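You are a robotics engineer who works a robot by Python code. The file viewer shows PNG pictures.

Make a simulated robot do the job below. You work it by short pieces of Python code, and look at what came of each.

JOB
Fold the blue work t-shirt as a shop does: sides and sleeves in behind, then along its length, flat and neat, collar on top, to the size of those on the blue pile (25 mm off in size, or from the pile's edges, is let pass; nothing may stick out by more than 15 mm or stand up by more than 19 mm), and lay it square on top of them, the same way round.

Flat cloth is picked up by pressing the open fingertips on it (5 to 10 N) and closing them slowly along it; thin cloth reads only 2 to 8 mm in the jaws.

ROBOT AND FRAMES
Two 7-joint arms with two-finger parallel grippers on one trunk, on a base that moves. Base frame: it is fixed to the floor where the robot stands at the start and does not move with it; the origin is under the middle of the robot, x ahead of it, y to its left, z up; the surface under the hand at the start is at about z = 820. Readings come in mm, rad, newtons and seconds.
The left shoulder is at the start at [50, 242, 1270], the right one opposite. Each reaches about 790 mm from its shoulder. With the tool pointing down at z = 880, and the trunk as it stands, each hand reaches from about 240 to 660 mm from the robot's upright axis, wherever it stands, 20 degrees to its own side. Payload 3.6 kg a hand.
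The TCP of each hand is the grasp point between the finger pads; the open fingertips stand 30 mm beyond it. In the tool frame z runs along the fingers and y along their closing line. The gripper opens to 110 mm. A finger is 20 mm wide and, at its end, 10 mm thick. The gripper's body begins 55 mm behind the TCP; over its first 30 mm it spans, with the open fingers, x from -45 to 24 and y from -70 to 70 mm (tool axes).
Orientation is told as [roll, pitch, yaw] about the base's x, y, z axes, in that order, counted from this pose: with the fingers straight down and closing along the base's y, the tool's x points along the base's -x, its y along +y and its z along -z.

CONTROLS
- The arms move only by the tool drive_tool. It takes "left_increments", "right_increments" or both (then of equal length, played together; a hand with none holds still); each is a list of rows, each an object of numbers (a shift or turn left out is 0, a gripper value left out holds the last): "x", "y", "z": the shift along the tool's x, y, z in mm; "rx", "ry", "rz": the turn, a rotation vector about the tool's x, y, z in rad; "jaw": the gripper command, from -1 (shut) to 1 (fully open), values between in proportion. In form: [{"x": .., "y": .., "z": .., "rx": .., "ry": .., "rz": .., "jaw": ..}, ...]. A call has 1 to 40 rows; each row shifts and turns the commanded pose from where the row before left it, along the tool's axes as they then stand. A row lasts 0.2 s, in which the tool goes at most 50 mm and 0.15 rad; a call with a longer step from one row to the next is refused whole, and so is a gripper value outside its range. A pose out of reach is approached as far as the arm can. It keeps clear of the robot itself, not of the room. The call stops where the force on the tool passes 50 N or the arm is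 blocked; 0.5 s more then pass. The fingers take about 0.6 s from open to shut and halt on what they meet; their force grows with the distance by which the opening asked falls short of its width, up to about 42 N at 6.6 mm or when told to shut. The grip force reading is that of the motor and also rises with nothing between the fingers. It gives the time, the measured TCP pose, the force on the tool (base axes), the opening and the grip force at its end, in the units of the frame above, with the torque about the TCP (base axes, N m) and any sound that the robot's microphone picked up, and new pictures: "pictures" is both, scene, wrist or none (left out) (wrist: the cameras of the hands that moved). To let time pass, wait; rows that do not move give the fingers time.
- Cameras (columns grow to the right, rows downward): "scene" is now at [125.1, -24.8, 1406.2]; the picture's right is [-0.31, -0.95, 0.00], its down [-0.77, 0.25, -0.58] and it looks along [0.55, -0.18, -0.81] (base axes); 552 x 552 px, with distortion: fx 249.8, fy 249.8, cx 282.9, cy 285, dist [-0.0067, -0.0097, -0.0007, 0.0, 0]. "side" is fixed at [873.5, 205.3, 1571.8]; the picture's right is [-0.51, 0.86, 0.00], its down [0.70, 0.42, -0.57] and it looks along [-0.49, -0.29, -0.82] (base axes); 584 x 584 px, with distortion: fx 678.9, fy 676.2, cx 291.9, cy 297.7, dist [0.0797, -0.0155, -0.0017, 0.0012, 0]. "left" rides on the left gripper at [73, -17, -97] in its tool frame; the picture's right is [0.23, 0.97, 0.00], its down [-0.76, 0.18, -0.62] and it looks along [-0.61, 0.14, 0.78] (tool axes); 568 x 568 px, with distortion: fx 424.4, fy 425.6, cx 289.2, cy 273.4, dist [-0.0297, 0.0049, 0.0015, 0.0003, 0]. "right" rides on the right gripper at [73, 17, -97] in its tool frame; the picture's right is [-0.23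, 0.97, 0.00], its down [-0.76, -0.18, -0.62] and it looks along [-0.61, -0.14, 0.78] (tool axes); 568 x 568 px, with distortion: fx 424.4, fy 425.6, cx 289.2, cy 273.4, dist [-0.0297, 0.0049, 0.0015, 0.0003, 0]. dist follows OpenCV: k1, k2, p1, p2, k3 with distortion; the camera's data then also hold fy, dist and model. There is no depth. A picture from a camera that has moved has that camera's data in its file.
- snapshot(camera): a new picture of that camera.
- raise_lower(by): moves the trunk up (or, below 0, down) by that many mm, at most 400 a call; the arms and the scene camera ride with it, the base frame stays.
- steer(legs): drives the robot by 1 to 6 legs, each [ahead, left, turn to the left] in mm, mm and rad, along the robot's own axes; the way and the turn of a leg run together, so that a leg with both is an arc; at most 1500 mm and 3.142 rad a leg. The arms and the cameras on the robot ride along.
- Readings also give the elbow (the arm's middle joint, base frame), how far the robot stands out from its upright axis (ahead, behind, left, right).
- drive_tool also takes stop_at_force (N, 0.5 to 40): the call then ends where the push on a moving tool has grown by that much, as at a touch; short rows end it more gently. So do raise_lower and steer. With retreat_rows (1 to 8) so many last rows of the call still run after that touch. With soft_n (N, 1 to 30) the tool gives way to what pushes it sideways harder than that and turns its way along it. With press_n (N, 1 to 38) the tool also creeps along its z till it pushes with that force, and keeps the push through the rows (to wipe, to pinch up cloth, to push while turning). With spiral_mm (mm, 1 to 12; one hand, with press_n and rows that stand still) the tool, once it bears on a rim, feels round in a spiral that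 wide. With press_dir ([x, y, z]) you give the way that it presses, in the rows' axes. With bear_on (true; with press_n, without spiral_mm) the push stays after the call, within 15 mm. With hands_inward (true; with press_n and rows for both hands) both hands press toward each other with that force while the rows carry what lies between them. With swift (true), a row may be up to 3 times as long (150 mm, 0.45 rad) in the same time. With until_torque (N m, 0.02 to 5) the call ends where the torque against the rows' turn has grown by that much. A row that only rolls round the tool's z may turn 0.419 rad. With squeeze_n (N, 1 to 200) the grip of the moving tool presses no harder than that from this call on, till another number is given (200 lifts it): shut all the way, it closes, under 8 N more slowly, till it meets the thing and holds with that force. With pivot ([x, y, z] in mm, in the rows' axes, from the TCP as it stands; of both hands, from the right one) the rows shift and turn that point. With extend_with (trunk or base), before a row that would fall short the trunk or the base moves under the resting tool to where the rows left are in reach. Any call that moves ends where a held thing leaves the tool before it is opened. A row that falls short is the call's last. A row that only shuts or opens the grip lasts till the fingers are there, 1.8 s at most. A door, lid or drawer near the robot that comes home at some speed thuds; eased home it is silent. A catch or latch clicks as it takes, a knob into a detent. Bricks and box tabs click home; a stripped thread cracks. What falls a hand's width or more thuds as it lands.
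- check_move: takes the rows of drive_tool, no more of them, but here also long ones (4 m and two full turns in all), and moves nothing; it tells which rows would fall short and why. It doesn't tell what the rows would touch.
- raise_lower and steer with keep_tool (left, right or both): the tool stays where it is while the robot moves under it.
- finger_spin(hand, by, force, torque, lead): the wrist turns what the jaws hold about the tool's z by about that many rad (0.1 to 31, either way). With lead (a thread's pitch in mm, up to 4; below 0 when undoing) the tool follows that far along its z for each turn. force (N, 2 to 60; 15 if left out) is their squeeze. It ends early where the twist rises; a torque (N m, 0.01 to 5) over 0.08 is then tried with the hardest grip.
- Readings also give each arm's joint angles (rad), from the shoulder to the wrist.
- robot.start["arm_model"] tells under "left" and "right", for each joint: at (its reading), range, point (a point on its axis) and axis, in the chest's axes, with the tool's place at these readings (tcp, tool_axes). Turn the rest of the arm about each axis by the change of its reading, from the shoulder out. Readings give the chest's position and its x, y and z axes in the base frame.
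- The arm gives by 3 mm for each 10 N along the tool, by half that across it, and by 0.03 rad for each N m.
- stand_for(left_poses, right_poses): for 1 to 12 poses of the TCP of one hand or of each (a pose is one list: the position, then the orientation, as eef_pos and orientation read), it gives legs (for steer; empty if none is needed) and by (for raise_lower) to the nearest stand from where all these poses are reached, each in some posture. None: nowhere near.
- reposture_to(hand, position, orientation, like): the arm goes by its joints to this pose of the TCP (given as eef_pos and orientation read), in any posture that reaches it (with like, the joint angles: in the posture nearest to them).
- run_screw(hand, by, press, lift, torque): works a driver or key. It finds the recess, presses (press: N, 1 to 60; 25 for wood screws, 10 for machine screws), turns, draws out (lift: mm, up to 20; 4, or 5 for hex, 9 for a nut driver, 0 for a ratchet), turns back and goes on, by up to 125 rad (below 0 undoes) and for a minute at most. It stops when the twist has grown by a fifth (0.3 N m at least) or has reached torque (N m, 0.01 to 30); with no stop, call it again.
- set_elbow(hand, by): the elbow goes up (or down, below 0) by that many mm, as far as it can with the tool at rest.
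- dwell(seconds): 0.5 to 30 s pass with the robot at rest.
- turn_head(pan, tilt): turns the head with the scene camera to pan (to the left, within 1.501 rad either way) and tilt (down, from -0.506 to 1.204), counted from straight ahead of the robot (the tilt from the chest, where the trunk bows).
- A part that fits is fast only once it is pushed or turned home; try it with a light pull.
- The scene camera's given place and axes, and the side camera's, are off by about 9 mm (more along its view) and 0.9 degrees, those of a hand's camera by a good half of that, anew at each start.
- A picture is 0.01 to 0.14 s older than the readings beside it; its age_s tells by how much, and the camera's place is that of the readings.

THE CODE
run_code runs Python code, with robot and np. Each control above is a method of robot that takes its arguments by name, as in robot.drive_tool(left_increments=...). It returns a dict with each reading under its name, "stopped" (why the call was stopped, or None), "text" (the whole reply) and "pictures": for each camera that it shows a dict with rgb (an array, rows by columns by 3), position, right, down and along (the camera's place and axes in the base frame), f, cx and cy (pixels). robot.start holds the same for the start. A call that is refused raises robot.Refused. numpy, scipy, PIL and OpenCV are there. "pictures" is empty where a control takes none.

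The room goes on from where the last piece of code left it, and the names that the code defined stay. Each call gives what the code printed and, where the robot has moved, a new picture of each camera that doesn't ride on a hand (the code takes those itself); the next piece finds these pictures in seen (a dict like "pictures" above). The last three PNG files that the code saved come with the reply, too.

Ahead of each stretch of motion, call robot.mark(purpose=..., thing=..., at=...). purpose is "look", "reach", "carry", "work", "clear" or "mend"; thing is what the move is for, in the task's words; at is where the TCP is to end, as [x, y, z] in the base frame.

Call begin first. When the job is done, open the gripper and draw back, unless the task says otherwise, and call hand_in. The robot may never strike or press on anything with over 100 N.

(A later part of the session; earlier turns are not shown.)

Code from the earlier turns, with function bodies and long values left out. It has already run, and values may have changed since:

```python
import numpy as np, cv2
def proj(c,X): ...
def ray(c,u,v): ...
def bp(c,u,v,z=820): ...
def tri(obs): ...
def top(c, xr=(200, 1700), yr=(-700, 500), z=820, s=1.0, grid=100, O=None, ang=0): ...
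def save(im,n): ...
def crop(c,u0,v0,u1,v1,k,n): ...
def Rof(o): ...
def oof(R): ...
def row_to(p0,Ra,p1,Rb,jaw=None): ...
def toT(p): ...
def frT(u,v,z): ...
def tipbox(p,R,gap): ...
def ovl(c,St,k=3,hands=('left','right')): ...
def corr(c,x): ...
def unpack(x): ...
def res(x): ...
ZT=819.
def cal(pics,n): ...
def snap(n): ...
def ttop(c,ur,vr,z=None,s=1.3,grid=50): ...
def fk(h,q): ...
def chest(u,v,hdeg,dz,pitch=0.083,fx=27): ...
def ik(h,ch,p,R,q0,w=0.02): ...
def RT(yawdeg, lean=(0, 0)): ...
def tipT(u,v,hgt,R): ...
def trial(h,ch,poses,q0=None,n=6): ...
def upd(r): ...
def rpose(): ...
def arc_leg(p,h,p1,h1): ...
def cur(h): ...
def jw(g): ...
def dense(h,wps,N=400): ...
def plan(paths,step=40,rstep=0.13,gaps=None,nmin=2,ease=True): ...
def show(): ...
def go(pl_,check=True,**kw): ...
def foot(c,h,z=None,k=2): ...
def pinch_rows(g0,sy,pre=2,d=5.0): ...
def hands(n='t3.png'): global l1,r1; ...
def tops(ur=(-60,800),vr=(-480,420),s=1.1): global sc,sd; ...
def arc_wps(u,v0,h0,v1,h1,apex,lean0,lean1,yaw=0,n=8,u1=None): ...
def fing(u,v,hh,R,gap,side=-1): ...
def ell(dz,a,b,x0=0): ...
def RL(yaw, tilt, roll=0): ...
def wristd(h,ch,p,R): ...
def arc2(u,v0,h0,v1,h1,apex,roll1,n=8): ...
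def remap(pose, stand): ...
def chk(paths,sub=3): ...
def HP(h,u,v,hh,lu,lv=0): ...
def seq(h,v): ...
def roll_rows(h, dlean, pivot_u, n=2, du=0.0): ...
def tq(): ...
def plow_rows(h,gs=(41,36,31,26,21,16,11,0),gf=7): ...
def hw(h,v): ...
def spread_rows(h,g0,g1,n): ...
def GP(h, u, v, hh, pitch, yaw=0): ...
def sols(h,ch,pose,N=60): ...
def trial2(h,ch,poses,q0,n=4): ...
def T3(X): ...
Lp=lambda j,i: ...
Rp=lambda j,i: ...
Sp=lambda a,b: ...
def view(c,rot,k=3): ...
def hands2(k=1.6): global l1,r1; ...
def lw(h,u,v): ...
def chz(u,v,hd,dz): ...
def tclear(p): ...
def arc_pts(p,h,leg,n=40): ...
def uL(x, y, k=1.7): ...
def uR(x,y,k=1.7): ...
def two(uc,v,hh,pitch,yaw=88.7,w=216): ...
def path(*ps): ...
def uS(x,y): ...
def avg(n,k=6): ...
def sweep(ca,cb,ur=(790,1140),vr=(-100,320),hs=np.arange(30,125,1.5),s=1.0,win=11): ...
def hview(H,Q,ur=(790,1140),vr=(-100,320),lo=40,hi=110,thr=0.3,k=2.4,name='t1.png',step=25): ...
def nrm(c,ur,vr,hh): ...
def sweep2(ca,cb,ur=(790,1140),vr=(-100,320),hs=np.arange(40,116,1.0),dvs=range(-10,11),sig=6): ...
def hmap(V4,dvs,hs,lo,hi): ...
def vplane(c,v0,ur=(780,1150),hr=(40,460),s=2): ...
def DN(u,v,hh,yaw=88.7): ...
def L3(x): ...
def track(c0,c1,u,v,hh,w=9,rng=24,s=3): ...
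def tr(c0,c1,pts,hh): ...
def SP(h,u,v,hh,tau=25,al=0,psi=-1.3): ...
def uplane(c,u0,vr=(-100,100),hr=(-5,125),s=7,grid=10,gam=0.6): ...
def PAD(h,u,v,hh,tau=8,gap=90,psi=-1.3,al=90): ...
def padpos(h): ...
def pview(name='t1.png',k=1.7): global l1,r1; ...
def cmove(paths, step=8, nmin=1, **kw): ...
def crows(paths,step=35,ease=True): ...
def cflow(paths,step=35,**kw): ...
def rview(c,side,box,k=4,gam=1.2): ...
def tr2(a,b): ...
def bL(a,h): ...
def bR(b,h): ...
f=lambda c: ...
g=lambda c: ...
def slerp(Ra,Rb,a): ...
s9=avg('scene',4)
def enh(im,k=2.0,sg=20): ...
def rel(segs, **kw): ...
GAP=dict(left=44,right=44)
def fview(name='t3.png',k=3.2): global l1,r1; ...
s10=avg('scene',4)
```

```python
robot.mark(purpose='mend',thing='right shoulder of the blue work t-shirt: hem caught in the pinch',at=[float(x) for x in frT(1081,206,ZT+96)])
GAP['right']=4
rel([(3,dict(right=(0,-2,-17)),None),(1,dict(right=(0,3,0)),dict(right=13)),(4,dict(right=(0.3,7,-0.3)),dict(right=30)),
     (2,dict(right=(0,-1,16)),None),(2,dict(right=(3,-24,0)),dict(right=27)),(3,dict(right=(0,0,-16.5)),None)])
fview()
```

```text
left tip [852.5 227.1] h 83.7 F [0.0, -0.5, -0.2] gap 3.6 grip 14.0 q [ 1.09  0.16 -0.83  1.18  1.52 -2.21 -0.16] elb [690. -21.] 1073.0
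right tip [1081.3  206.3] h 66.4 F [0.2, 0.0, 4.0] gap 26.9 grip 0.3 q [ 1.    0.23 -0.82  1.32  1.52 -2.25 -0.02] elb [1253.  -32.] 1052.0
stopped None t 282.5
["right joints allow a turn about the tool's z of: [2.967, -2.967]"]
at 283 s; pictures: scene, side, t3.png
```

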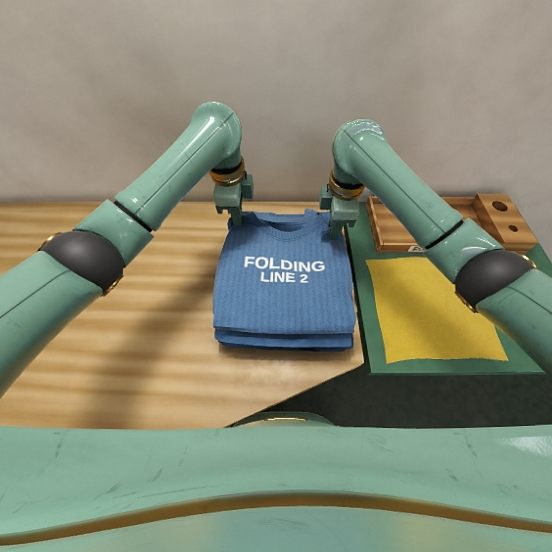

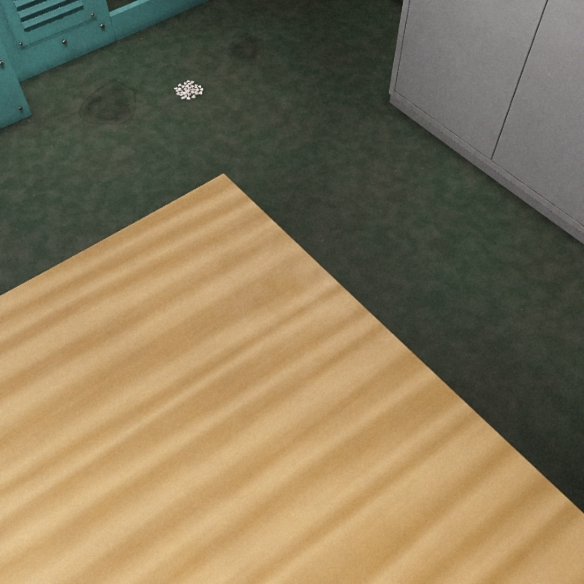

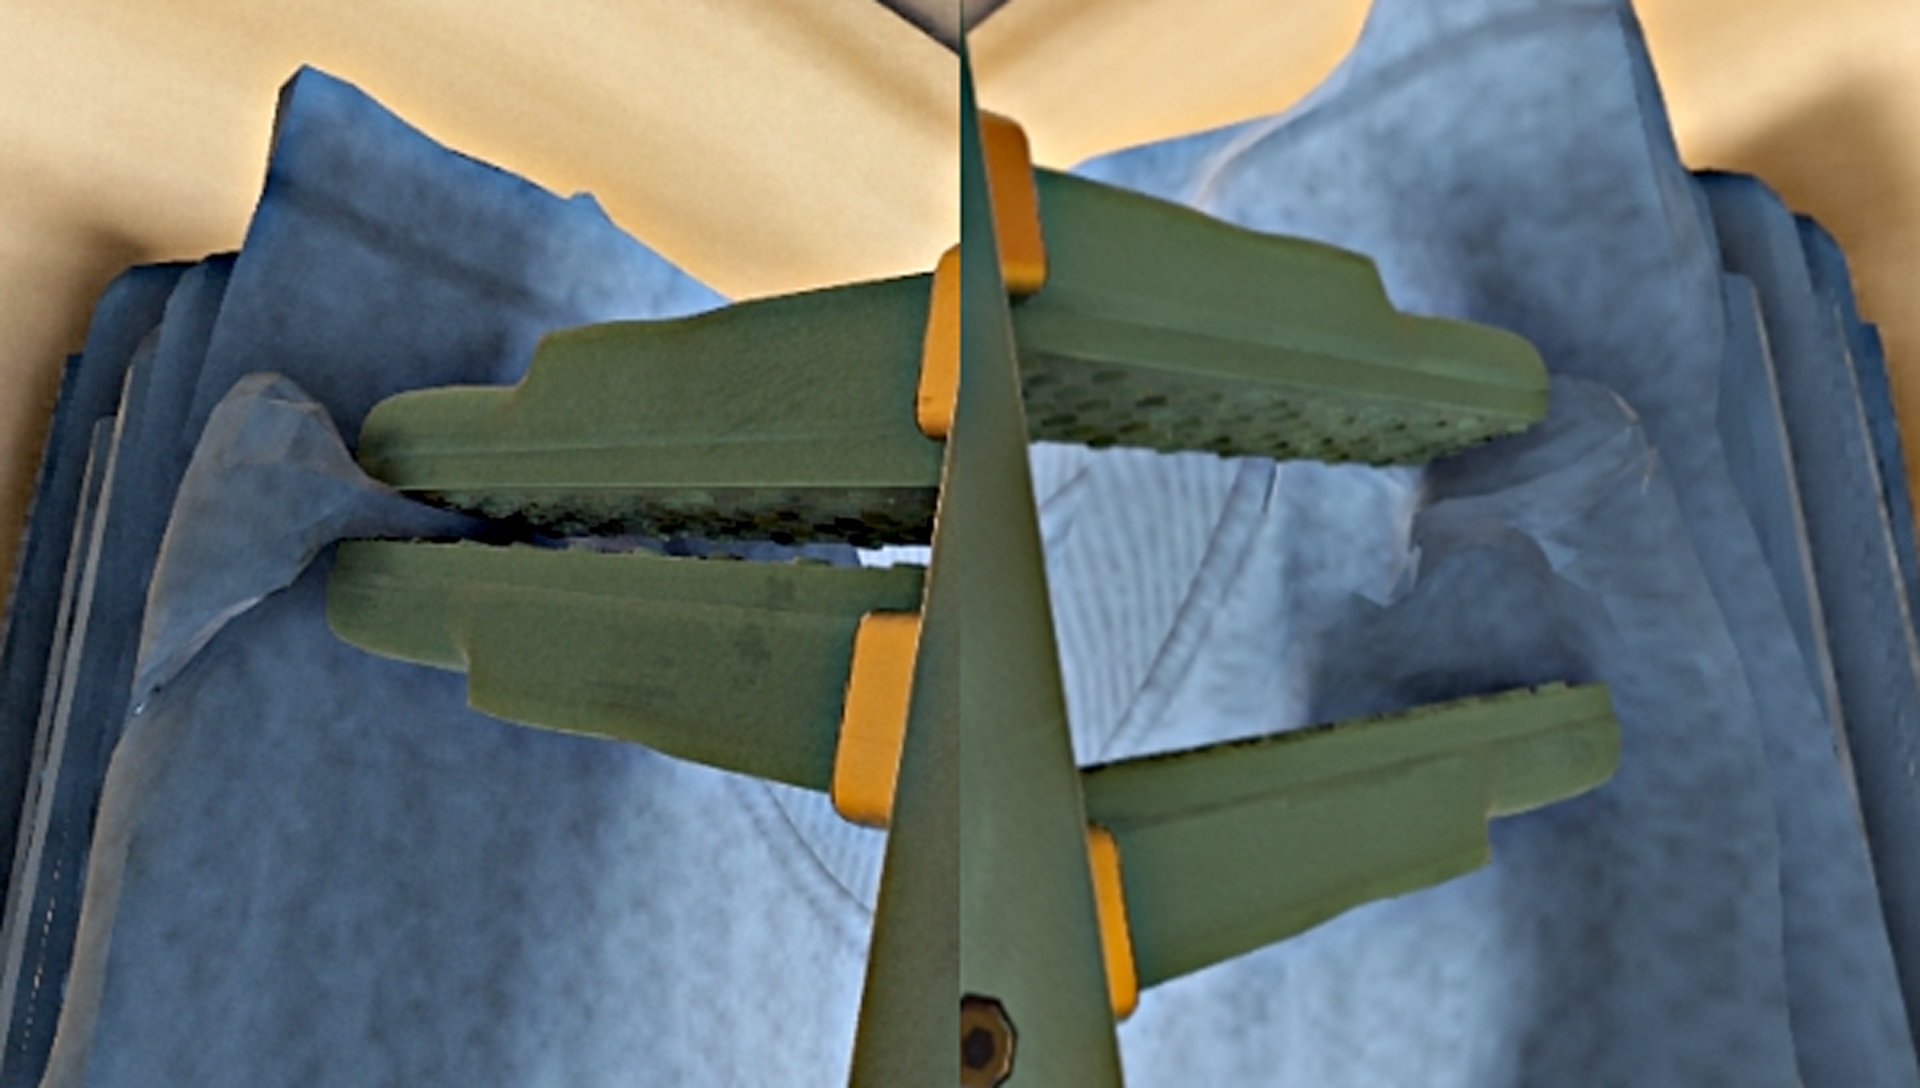

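```python
rel([(2,dict(right=(0,1,0.5)),dict(right=19)),(2,dict(right=(0,1,3.5)),dict(right=12)),(1,dict(right=(0,0,0)),dict(right=0)),(1,dict(right=(0,0,0)),None),(3,dict(right=(-1,7,14)),None)])
fview()
s11=avg('scene',4); save(np.hstack([ttop(c_,(760,1170),(-130,350),z=ZT+72,s=1.9) for c_ in (s10,s11)]),'t1.png')
```

```text
left tip [852.5 227.4] h 83.5 F [0.0, -0.3, -0.2] gap 3.6 grip 13.9 q [ 1.09  0.16 -0.83  1.18  1.52 -2.21 -0.16] elb [690. -21.] 1073.0
right tip [1079.1  215.7] h 83.1 F [-0.4, -0.3, -0.7] gap 2.9 grip 41.7 q [ 1.04  0.21 -0.82  1.28  1.56 -2.28 -0.01] elb [1248.  -23.] 1062.9
stopped None t 285.1
["right joints allow a turn about the tool's z of: [2.967, -2.967]"]
at 285 s; pictures: scene, side, t3.png, t1.png
```

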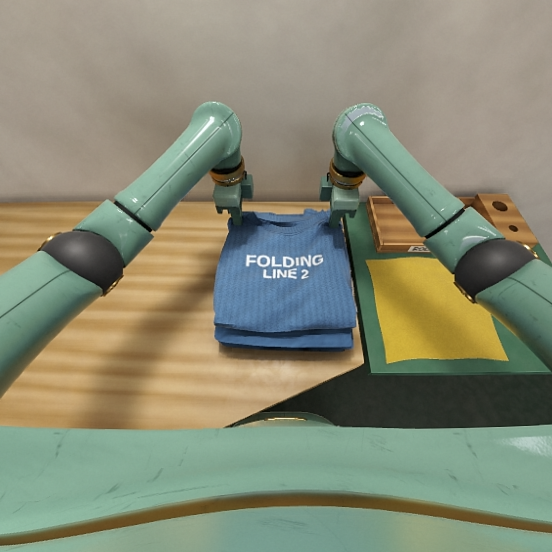

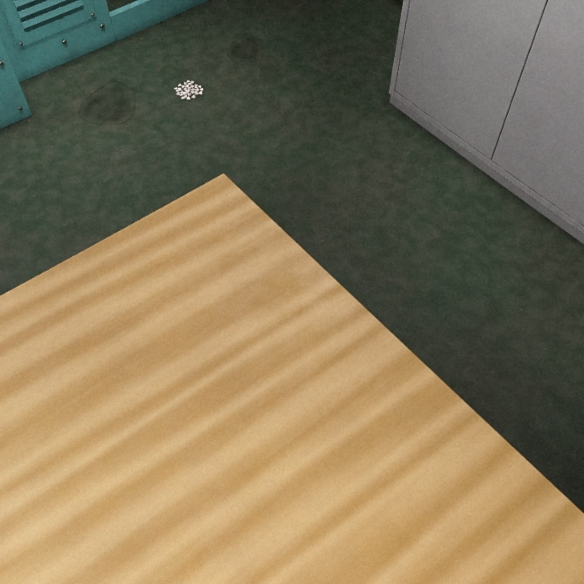

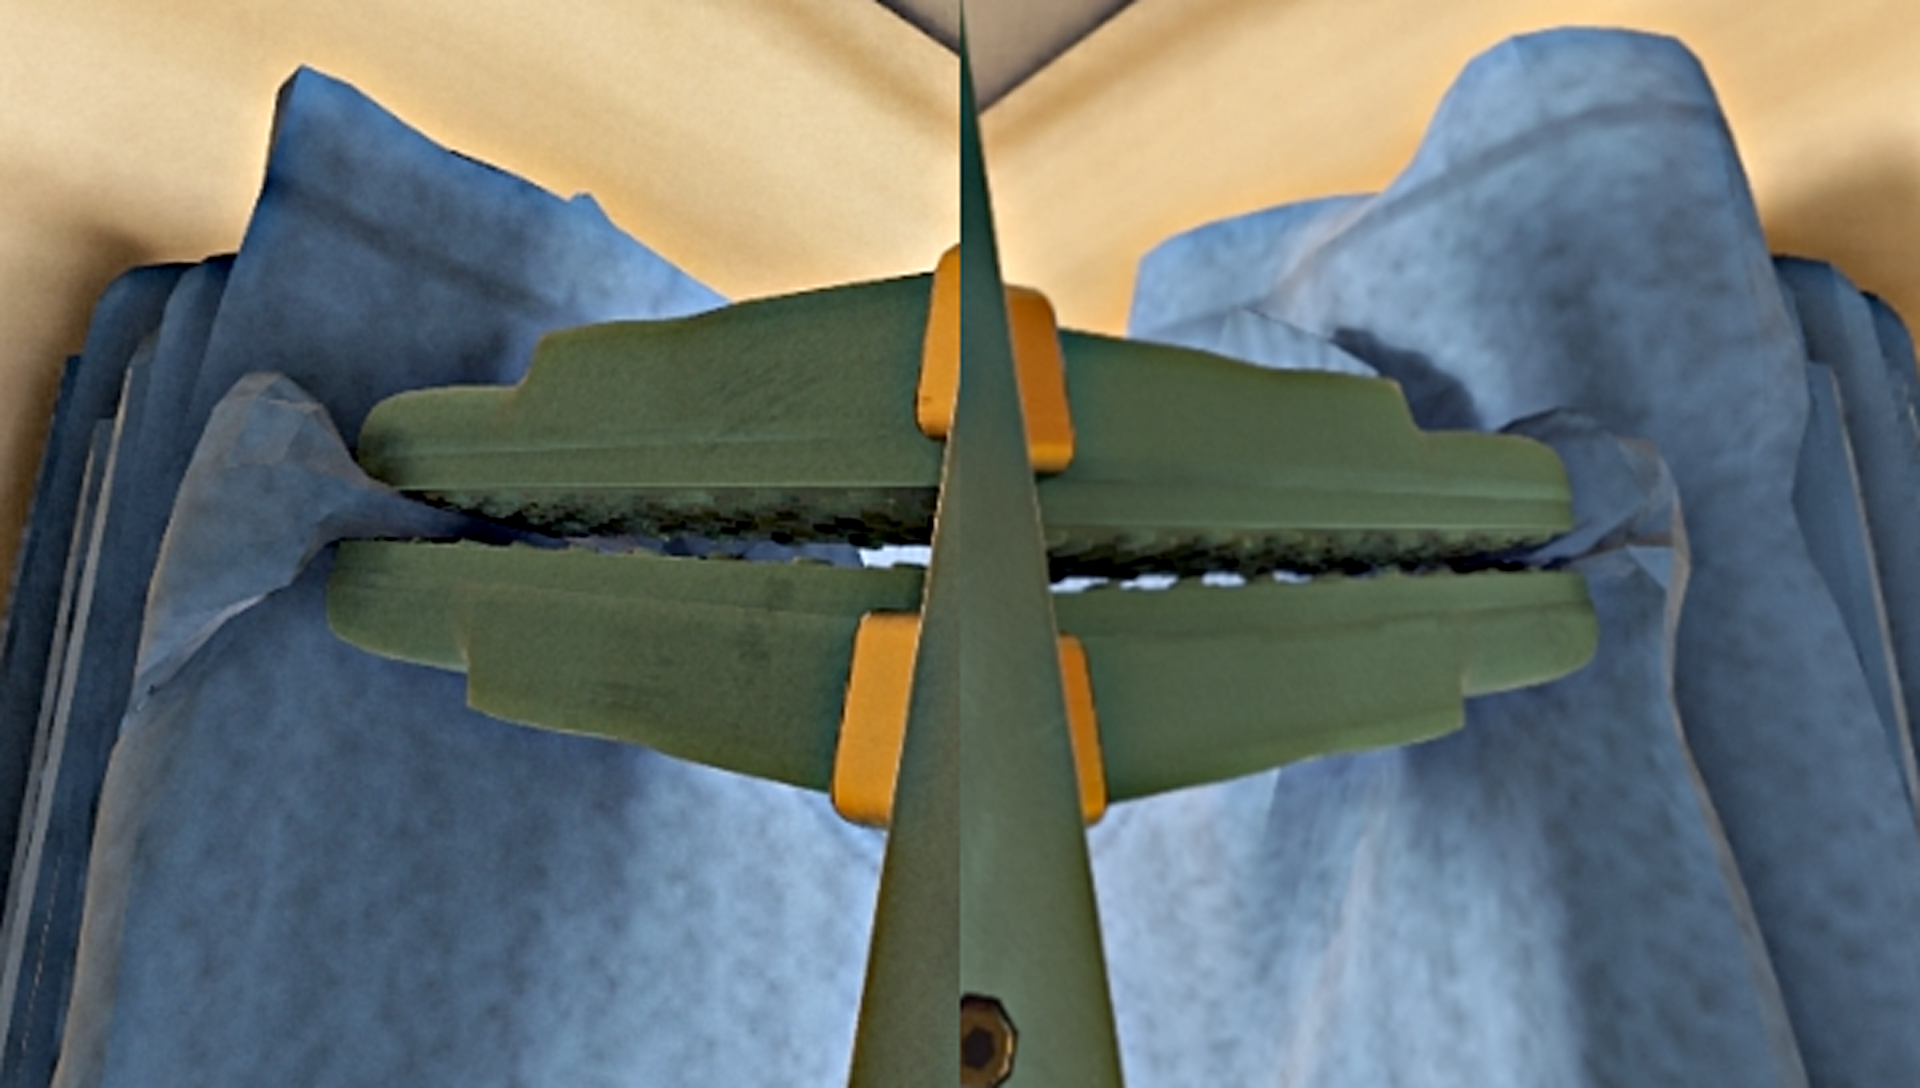

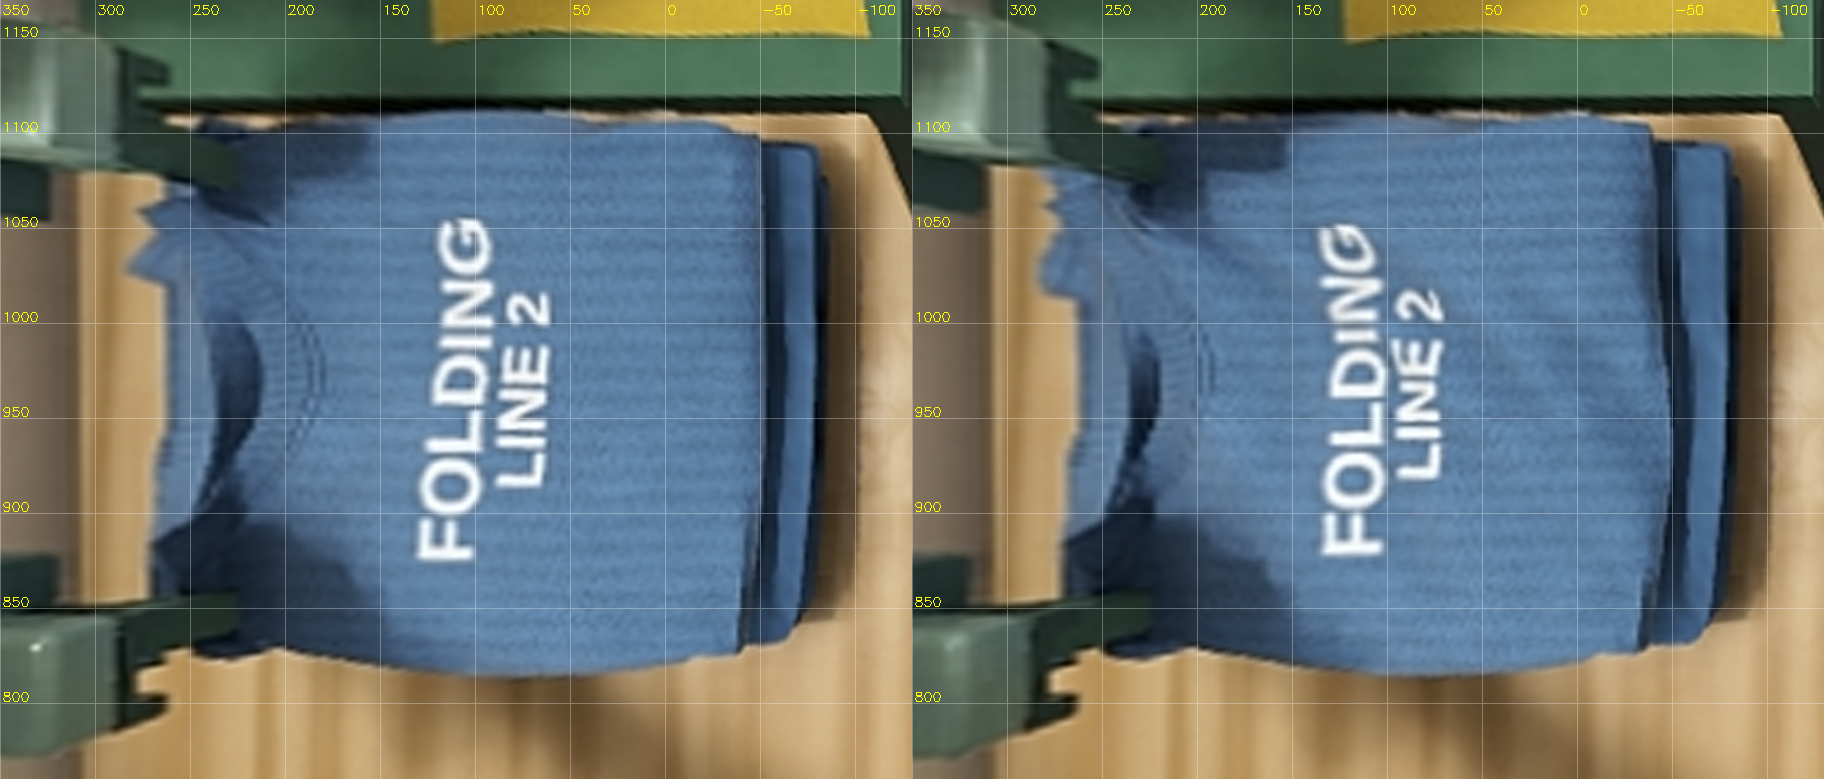

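```python
robot.mark(purpose='work',thing='top half of the blue work t-shirt: draw it forward over the hem',at=[float(x) for x in frT(853,275,ZT+120)])
rel([(6,dict(left=(0.7,30,9),right=(0.7,31,9)),None)])
fview()
s12=avg('scene',4); save(np.hstack([ttop(c_,(760,1170),(-130,350),z=ZT+72,s=1.9) for c_ in (s11,s12)]),'t1.png')
```

```text
left tip [853.3 257.2] h 92.7 F [-0.3, -0.5, -0.3] gap 3.6 grip 13.4 q [ 1.18  0.09 -0.82  0.96  1.46 -2.12 -0.3 ] elb [713.  -7.] 1097.9
right tip [1080.1  246.1] h 91.7 F [-0.4, -0.3, -0.6] gap 2.9 grip 42.4 q [ 1.13  0.15 -0.8   1.09  1.5  -2.21 -0.15] elb [1229.   -9.] 1083.9
stopped None t 287.0
["left joints allow a turn about the tool's z of: [2.618, -3.316]", "right joints allow a turn about the tool's z of: [3.142, -2.793]"]
at 287 s; pictures: scene, side, t3.png, t1.png
```

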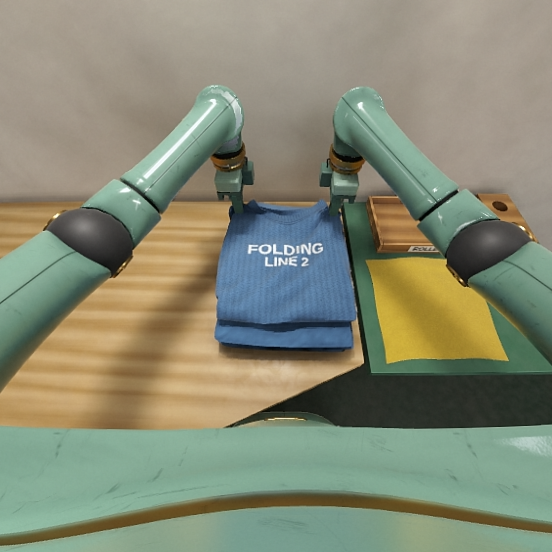

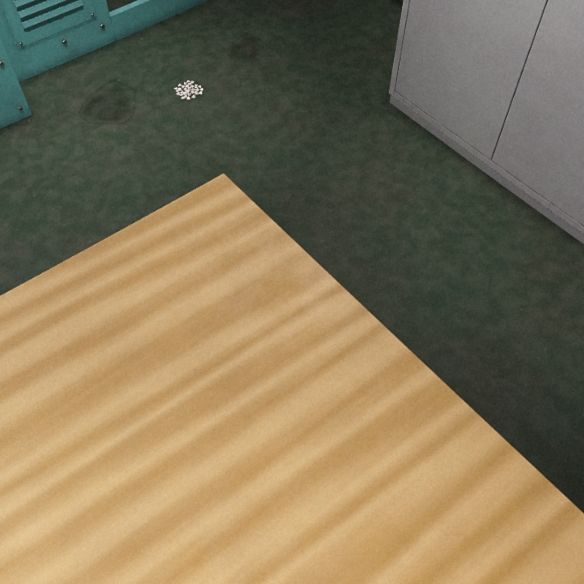

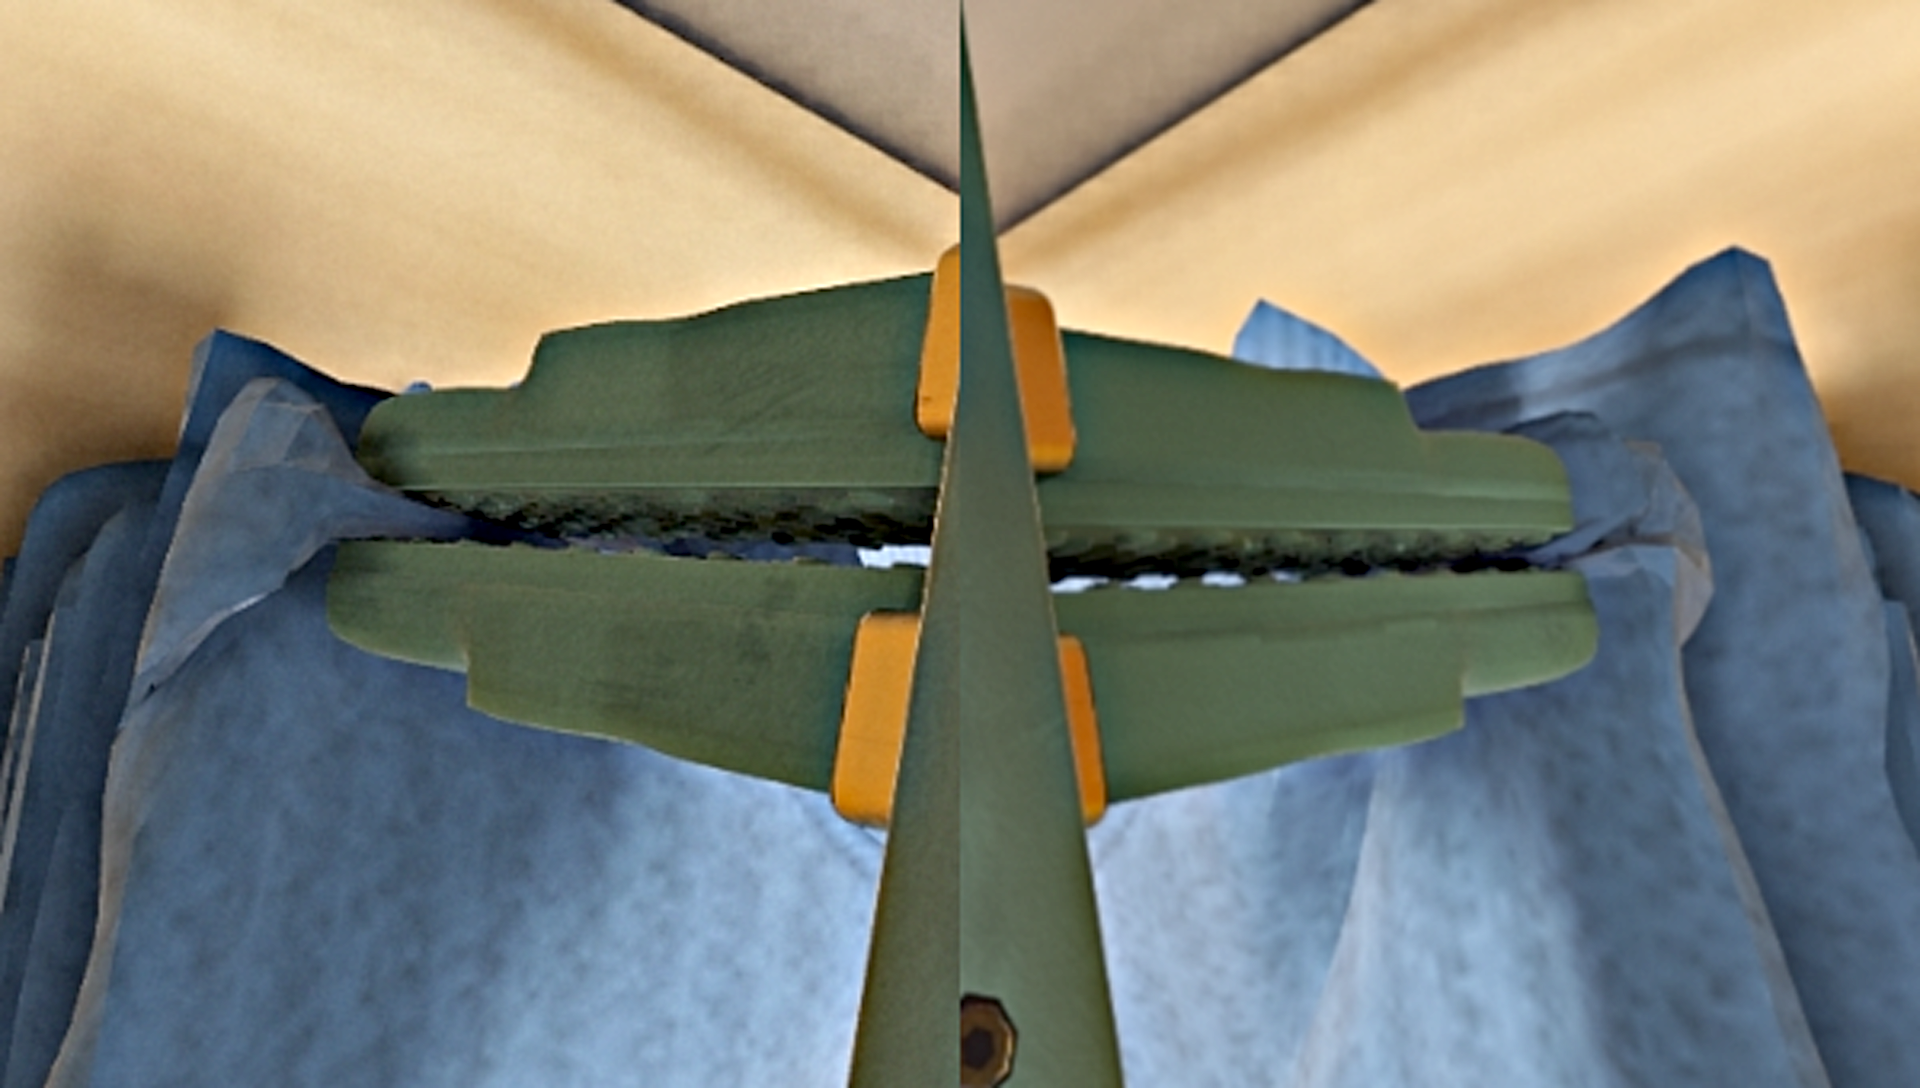

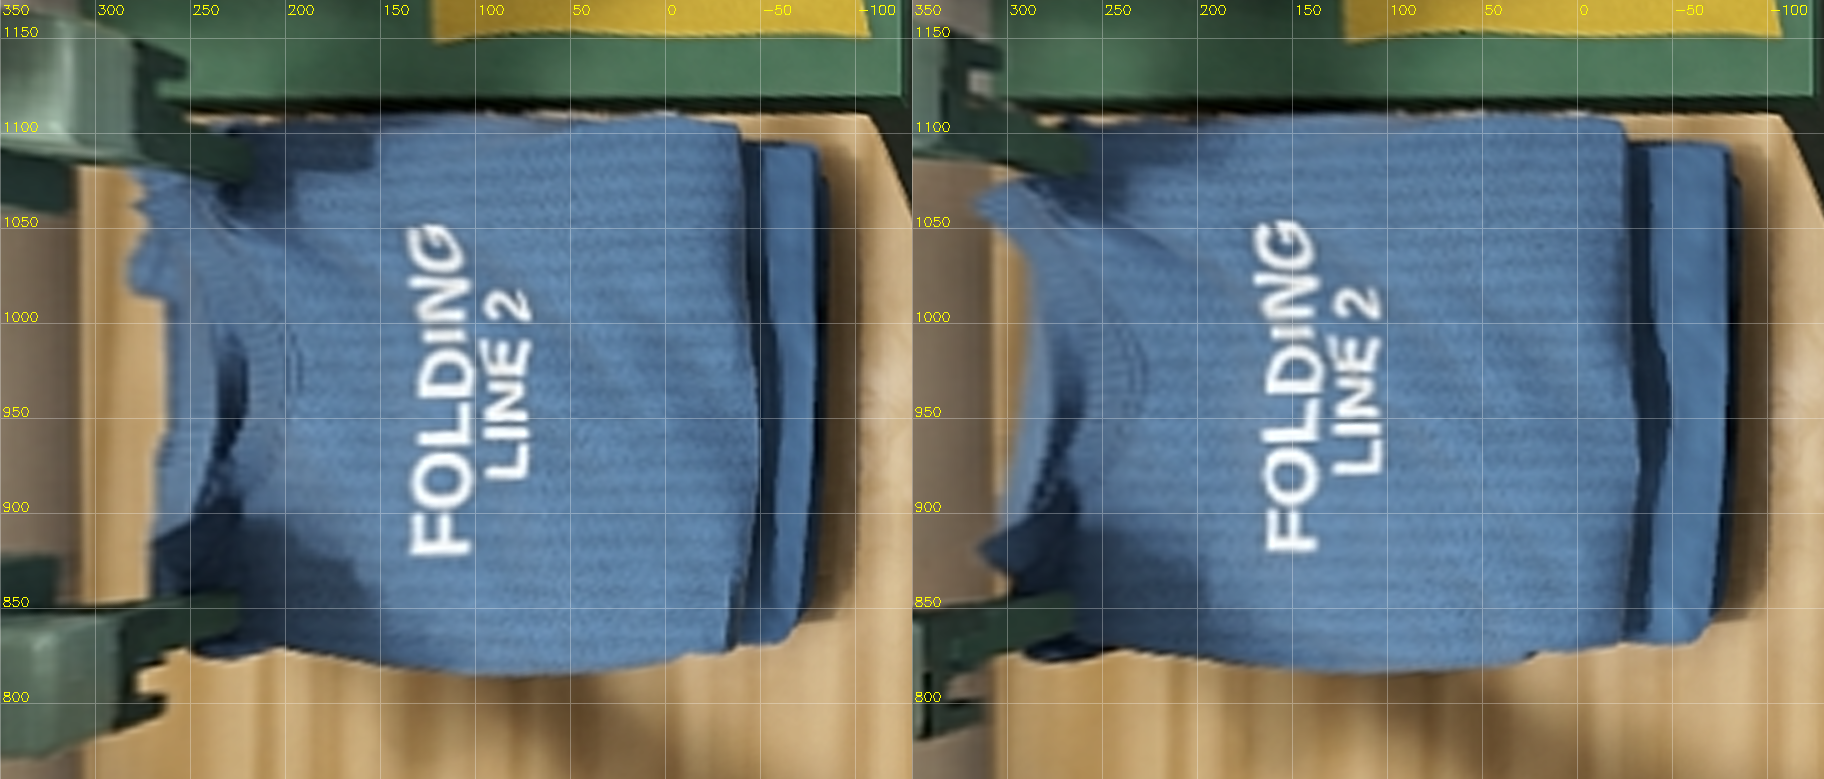

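```python
tl=T3(cur('left')[0]+30*cur('left')[1][:,2]); tr_=T3(cur('right')[0]+30*cur('right')[1][:,2]); print(tl,tr_)
for pit in (3,6,9):
    P_=dict(left=[GP('left',tl[0]+0.4,tl[1]+16,90,(3+pit)/2,88.7),GP('left',tl[0]+0.6,tl[1]+26,76,pit,88.7)],right=[GP('right',tr_[0]+0.4,tr_[1]+16,89,(3+pit)/2,88.7),GP('right',tr_[0]+0.6,tr_[1]+26,75,pit,88.7)])
    pl2=plan(P_,step=6); t_=robot.check_move(**pl2)['text']; print(pit,t_[:200])
    if 'every row' in t_: break
go(pl2)
fview()
s13=avg('scene',4); save(np.hstack([ttop(c_,(760,1170),(-130,350),z=ZT+72,s=1.9) for c_ in (s12,s13)]),'t1.png')
```

```text
[853.3 257.2  92.7] [1080.1  246.1   91.7]
3 every row is in reach
left tip [854.5 283.2] h 75.7 F [-0.3, -0.7, 0.0] gap 3.6 grip 14.0 q [ 1.27 -0.01 -0.84  0.63  1.34 -1.91 -0.52] elb [746.   4.] 1124.0
right tip [1080.5  272.2] h 74.7 F [-0.6, -0.5, 0.3] gap 2.9 grip 41.5 q [ 1.18  0.08 -0.81  0.85  1.37 -2.02 -0.35] elb [1207.   -0.] 1100.0
stopped None t 288.8
["left joints allow a turn about the tool's z of: [2.443, -3.665]", "right joints allow a turn about the tool's z of: [3.491, -2.618]"]
at 289 s; pictures: scene, side, t3.png, t1.png
```

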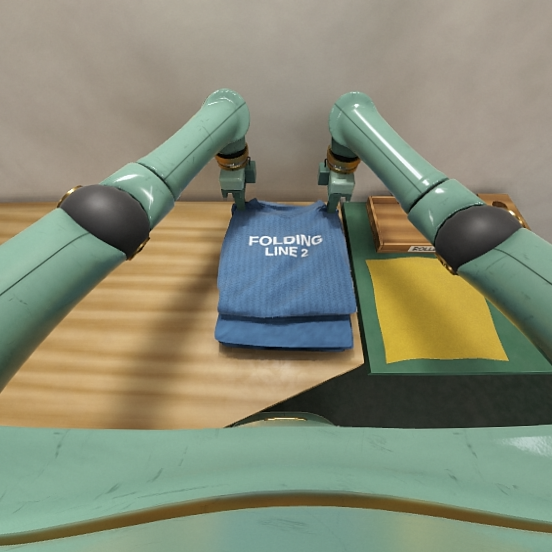

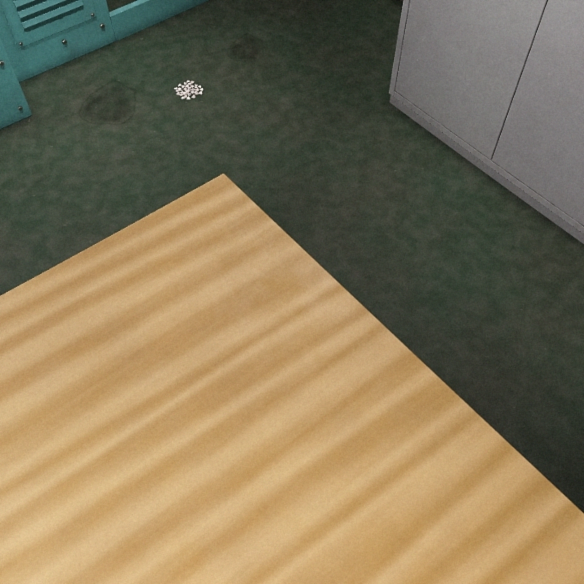

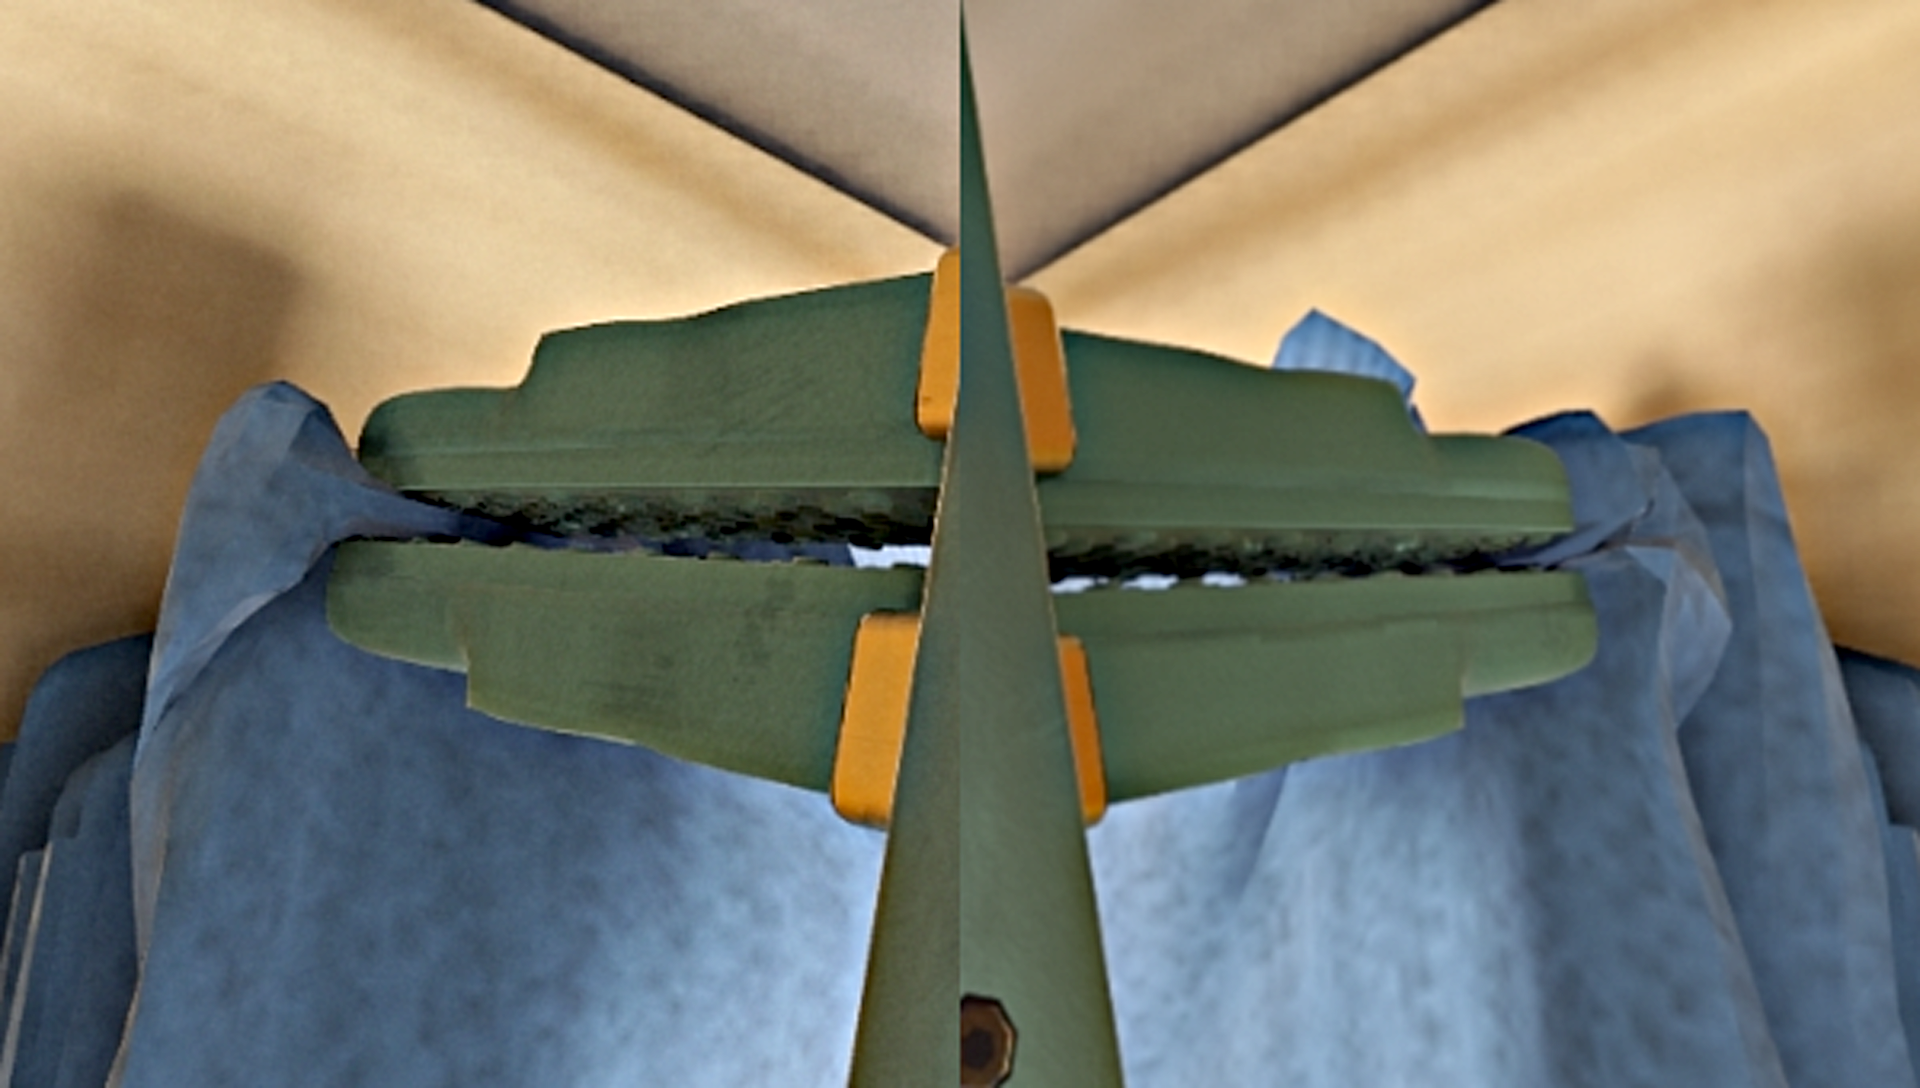

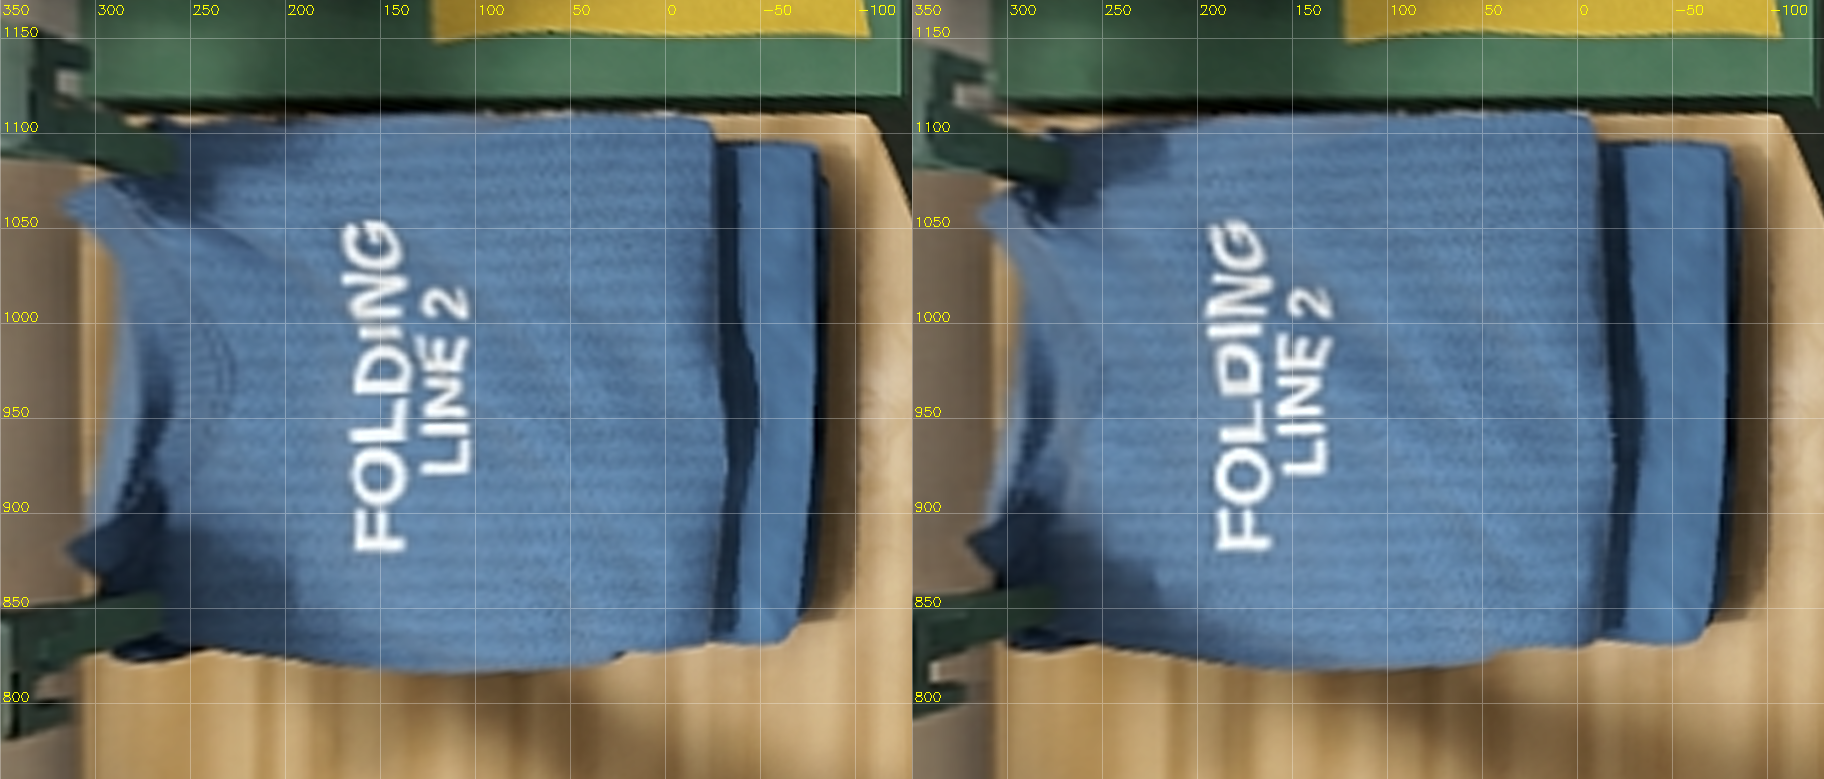

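```python
robot.mark(purpose='clear',thing='shoulders of the blue work t-shirt',at=[float(x) for x in frT(853,275,ZT+150)])
GAP.update(left=4,right=4)
rel([(1,dict(left=(0,2,0),right=(0,3,0)),dict(left=16,right=16)),(2,dict(left=(0,4,8),right=(0,6,8)),dict(left=40,right=40)),(3,dict(left=(0,-8,36),right=(0,0,37)),dict(left=70,right=70))])
hands2(1.7)
s14=avg('scene',4); save(np.hstack([ttop(c_,(760,1170),(-130,350),z=ZT+72,s=1.9) for c_ in (s13,s14)]),'t1.png')
```

```text
left tip [854.3 280.7] h 120.4 F [-0.3, -0.1, -0.3] gap 69.6 grip 0.0 q [ 1.29  0.01 -0.79  0.76  1.43 -2.1  -0.38] elb [736.   7.] 1132.1
right tip [1080.4  281.4] h 119.7 F [0.1, -0.1, -0.6] gap 69.8 grip 0.1 q [ 1.26  0.06 -0.77  0.83  1.44 -2.14 -0.3 ] elb [1202.   10.] 1123.9
stopped None t 291.4
["left joints allow a turn about the tool's z of: [2.618, -3.491]", "right joints allow a turn about the tool's z of: [3.316, -2.618]"]
at 291 s; pictures: scene, side, t3.png, t1.png
```

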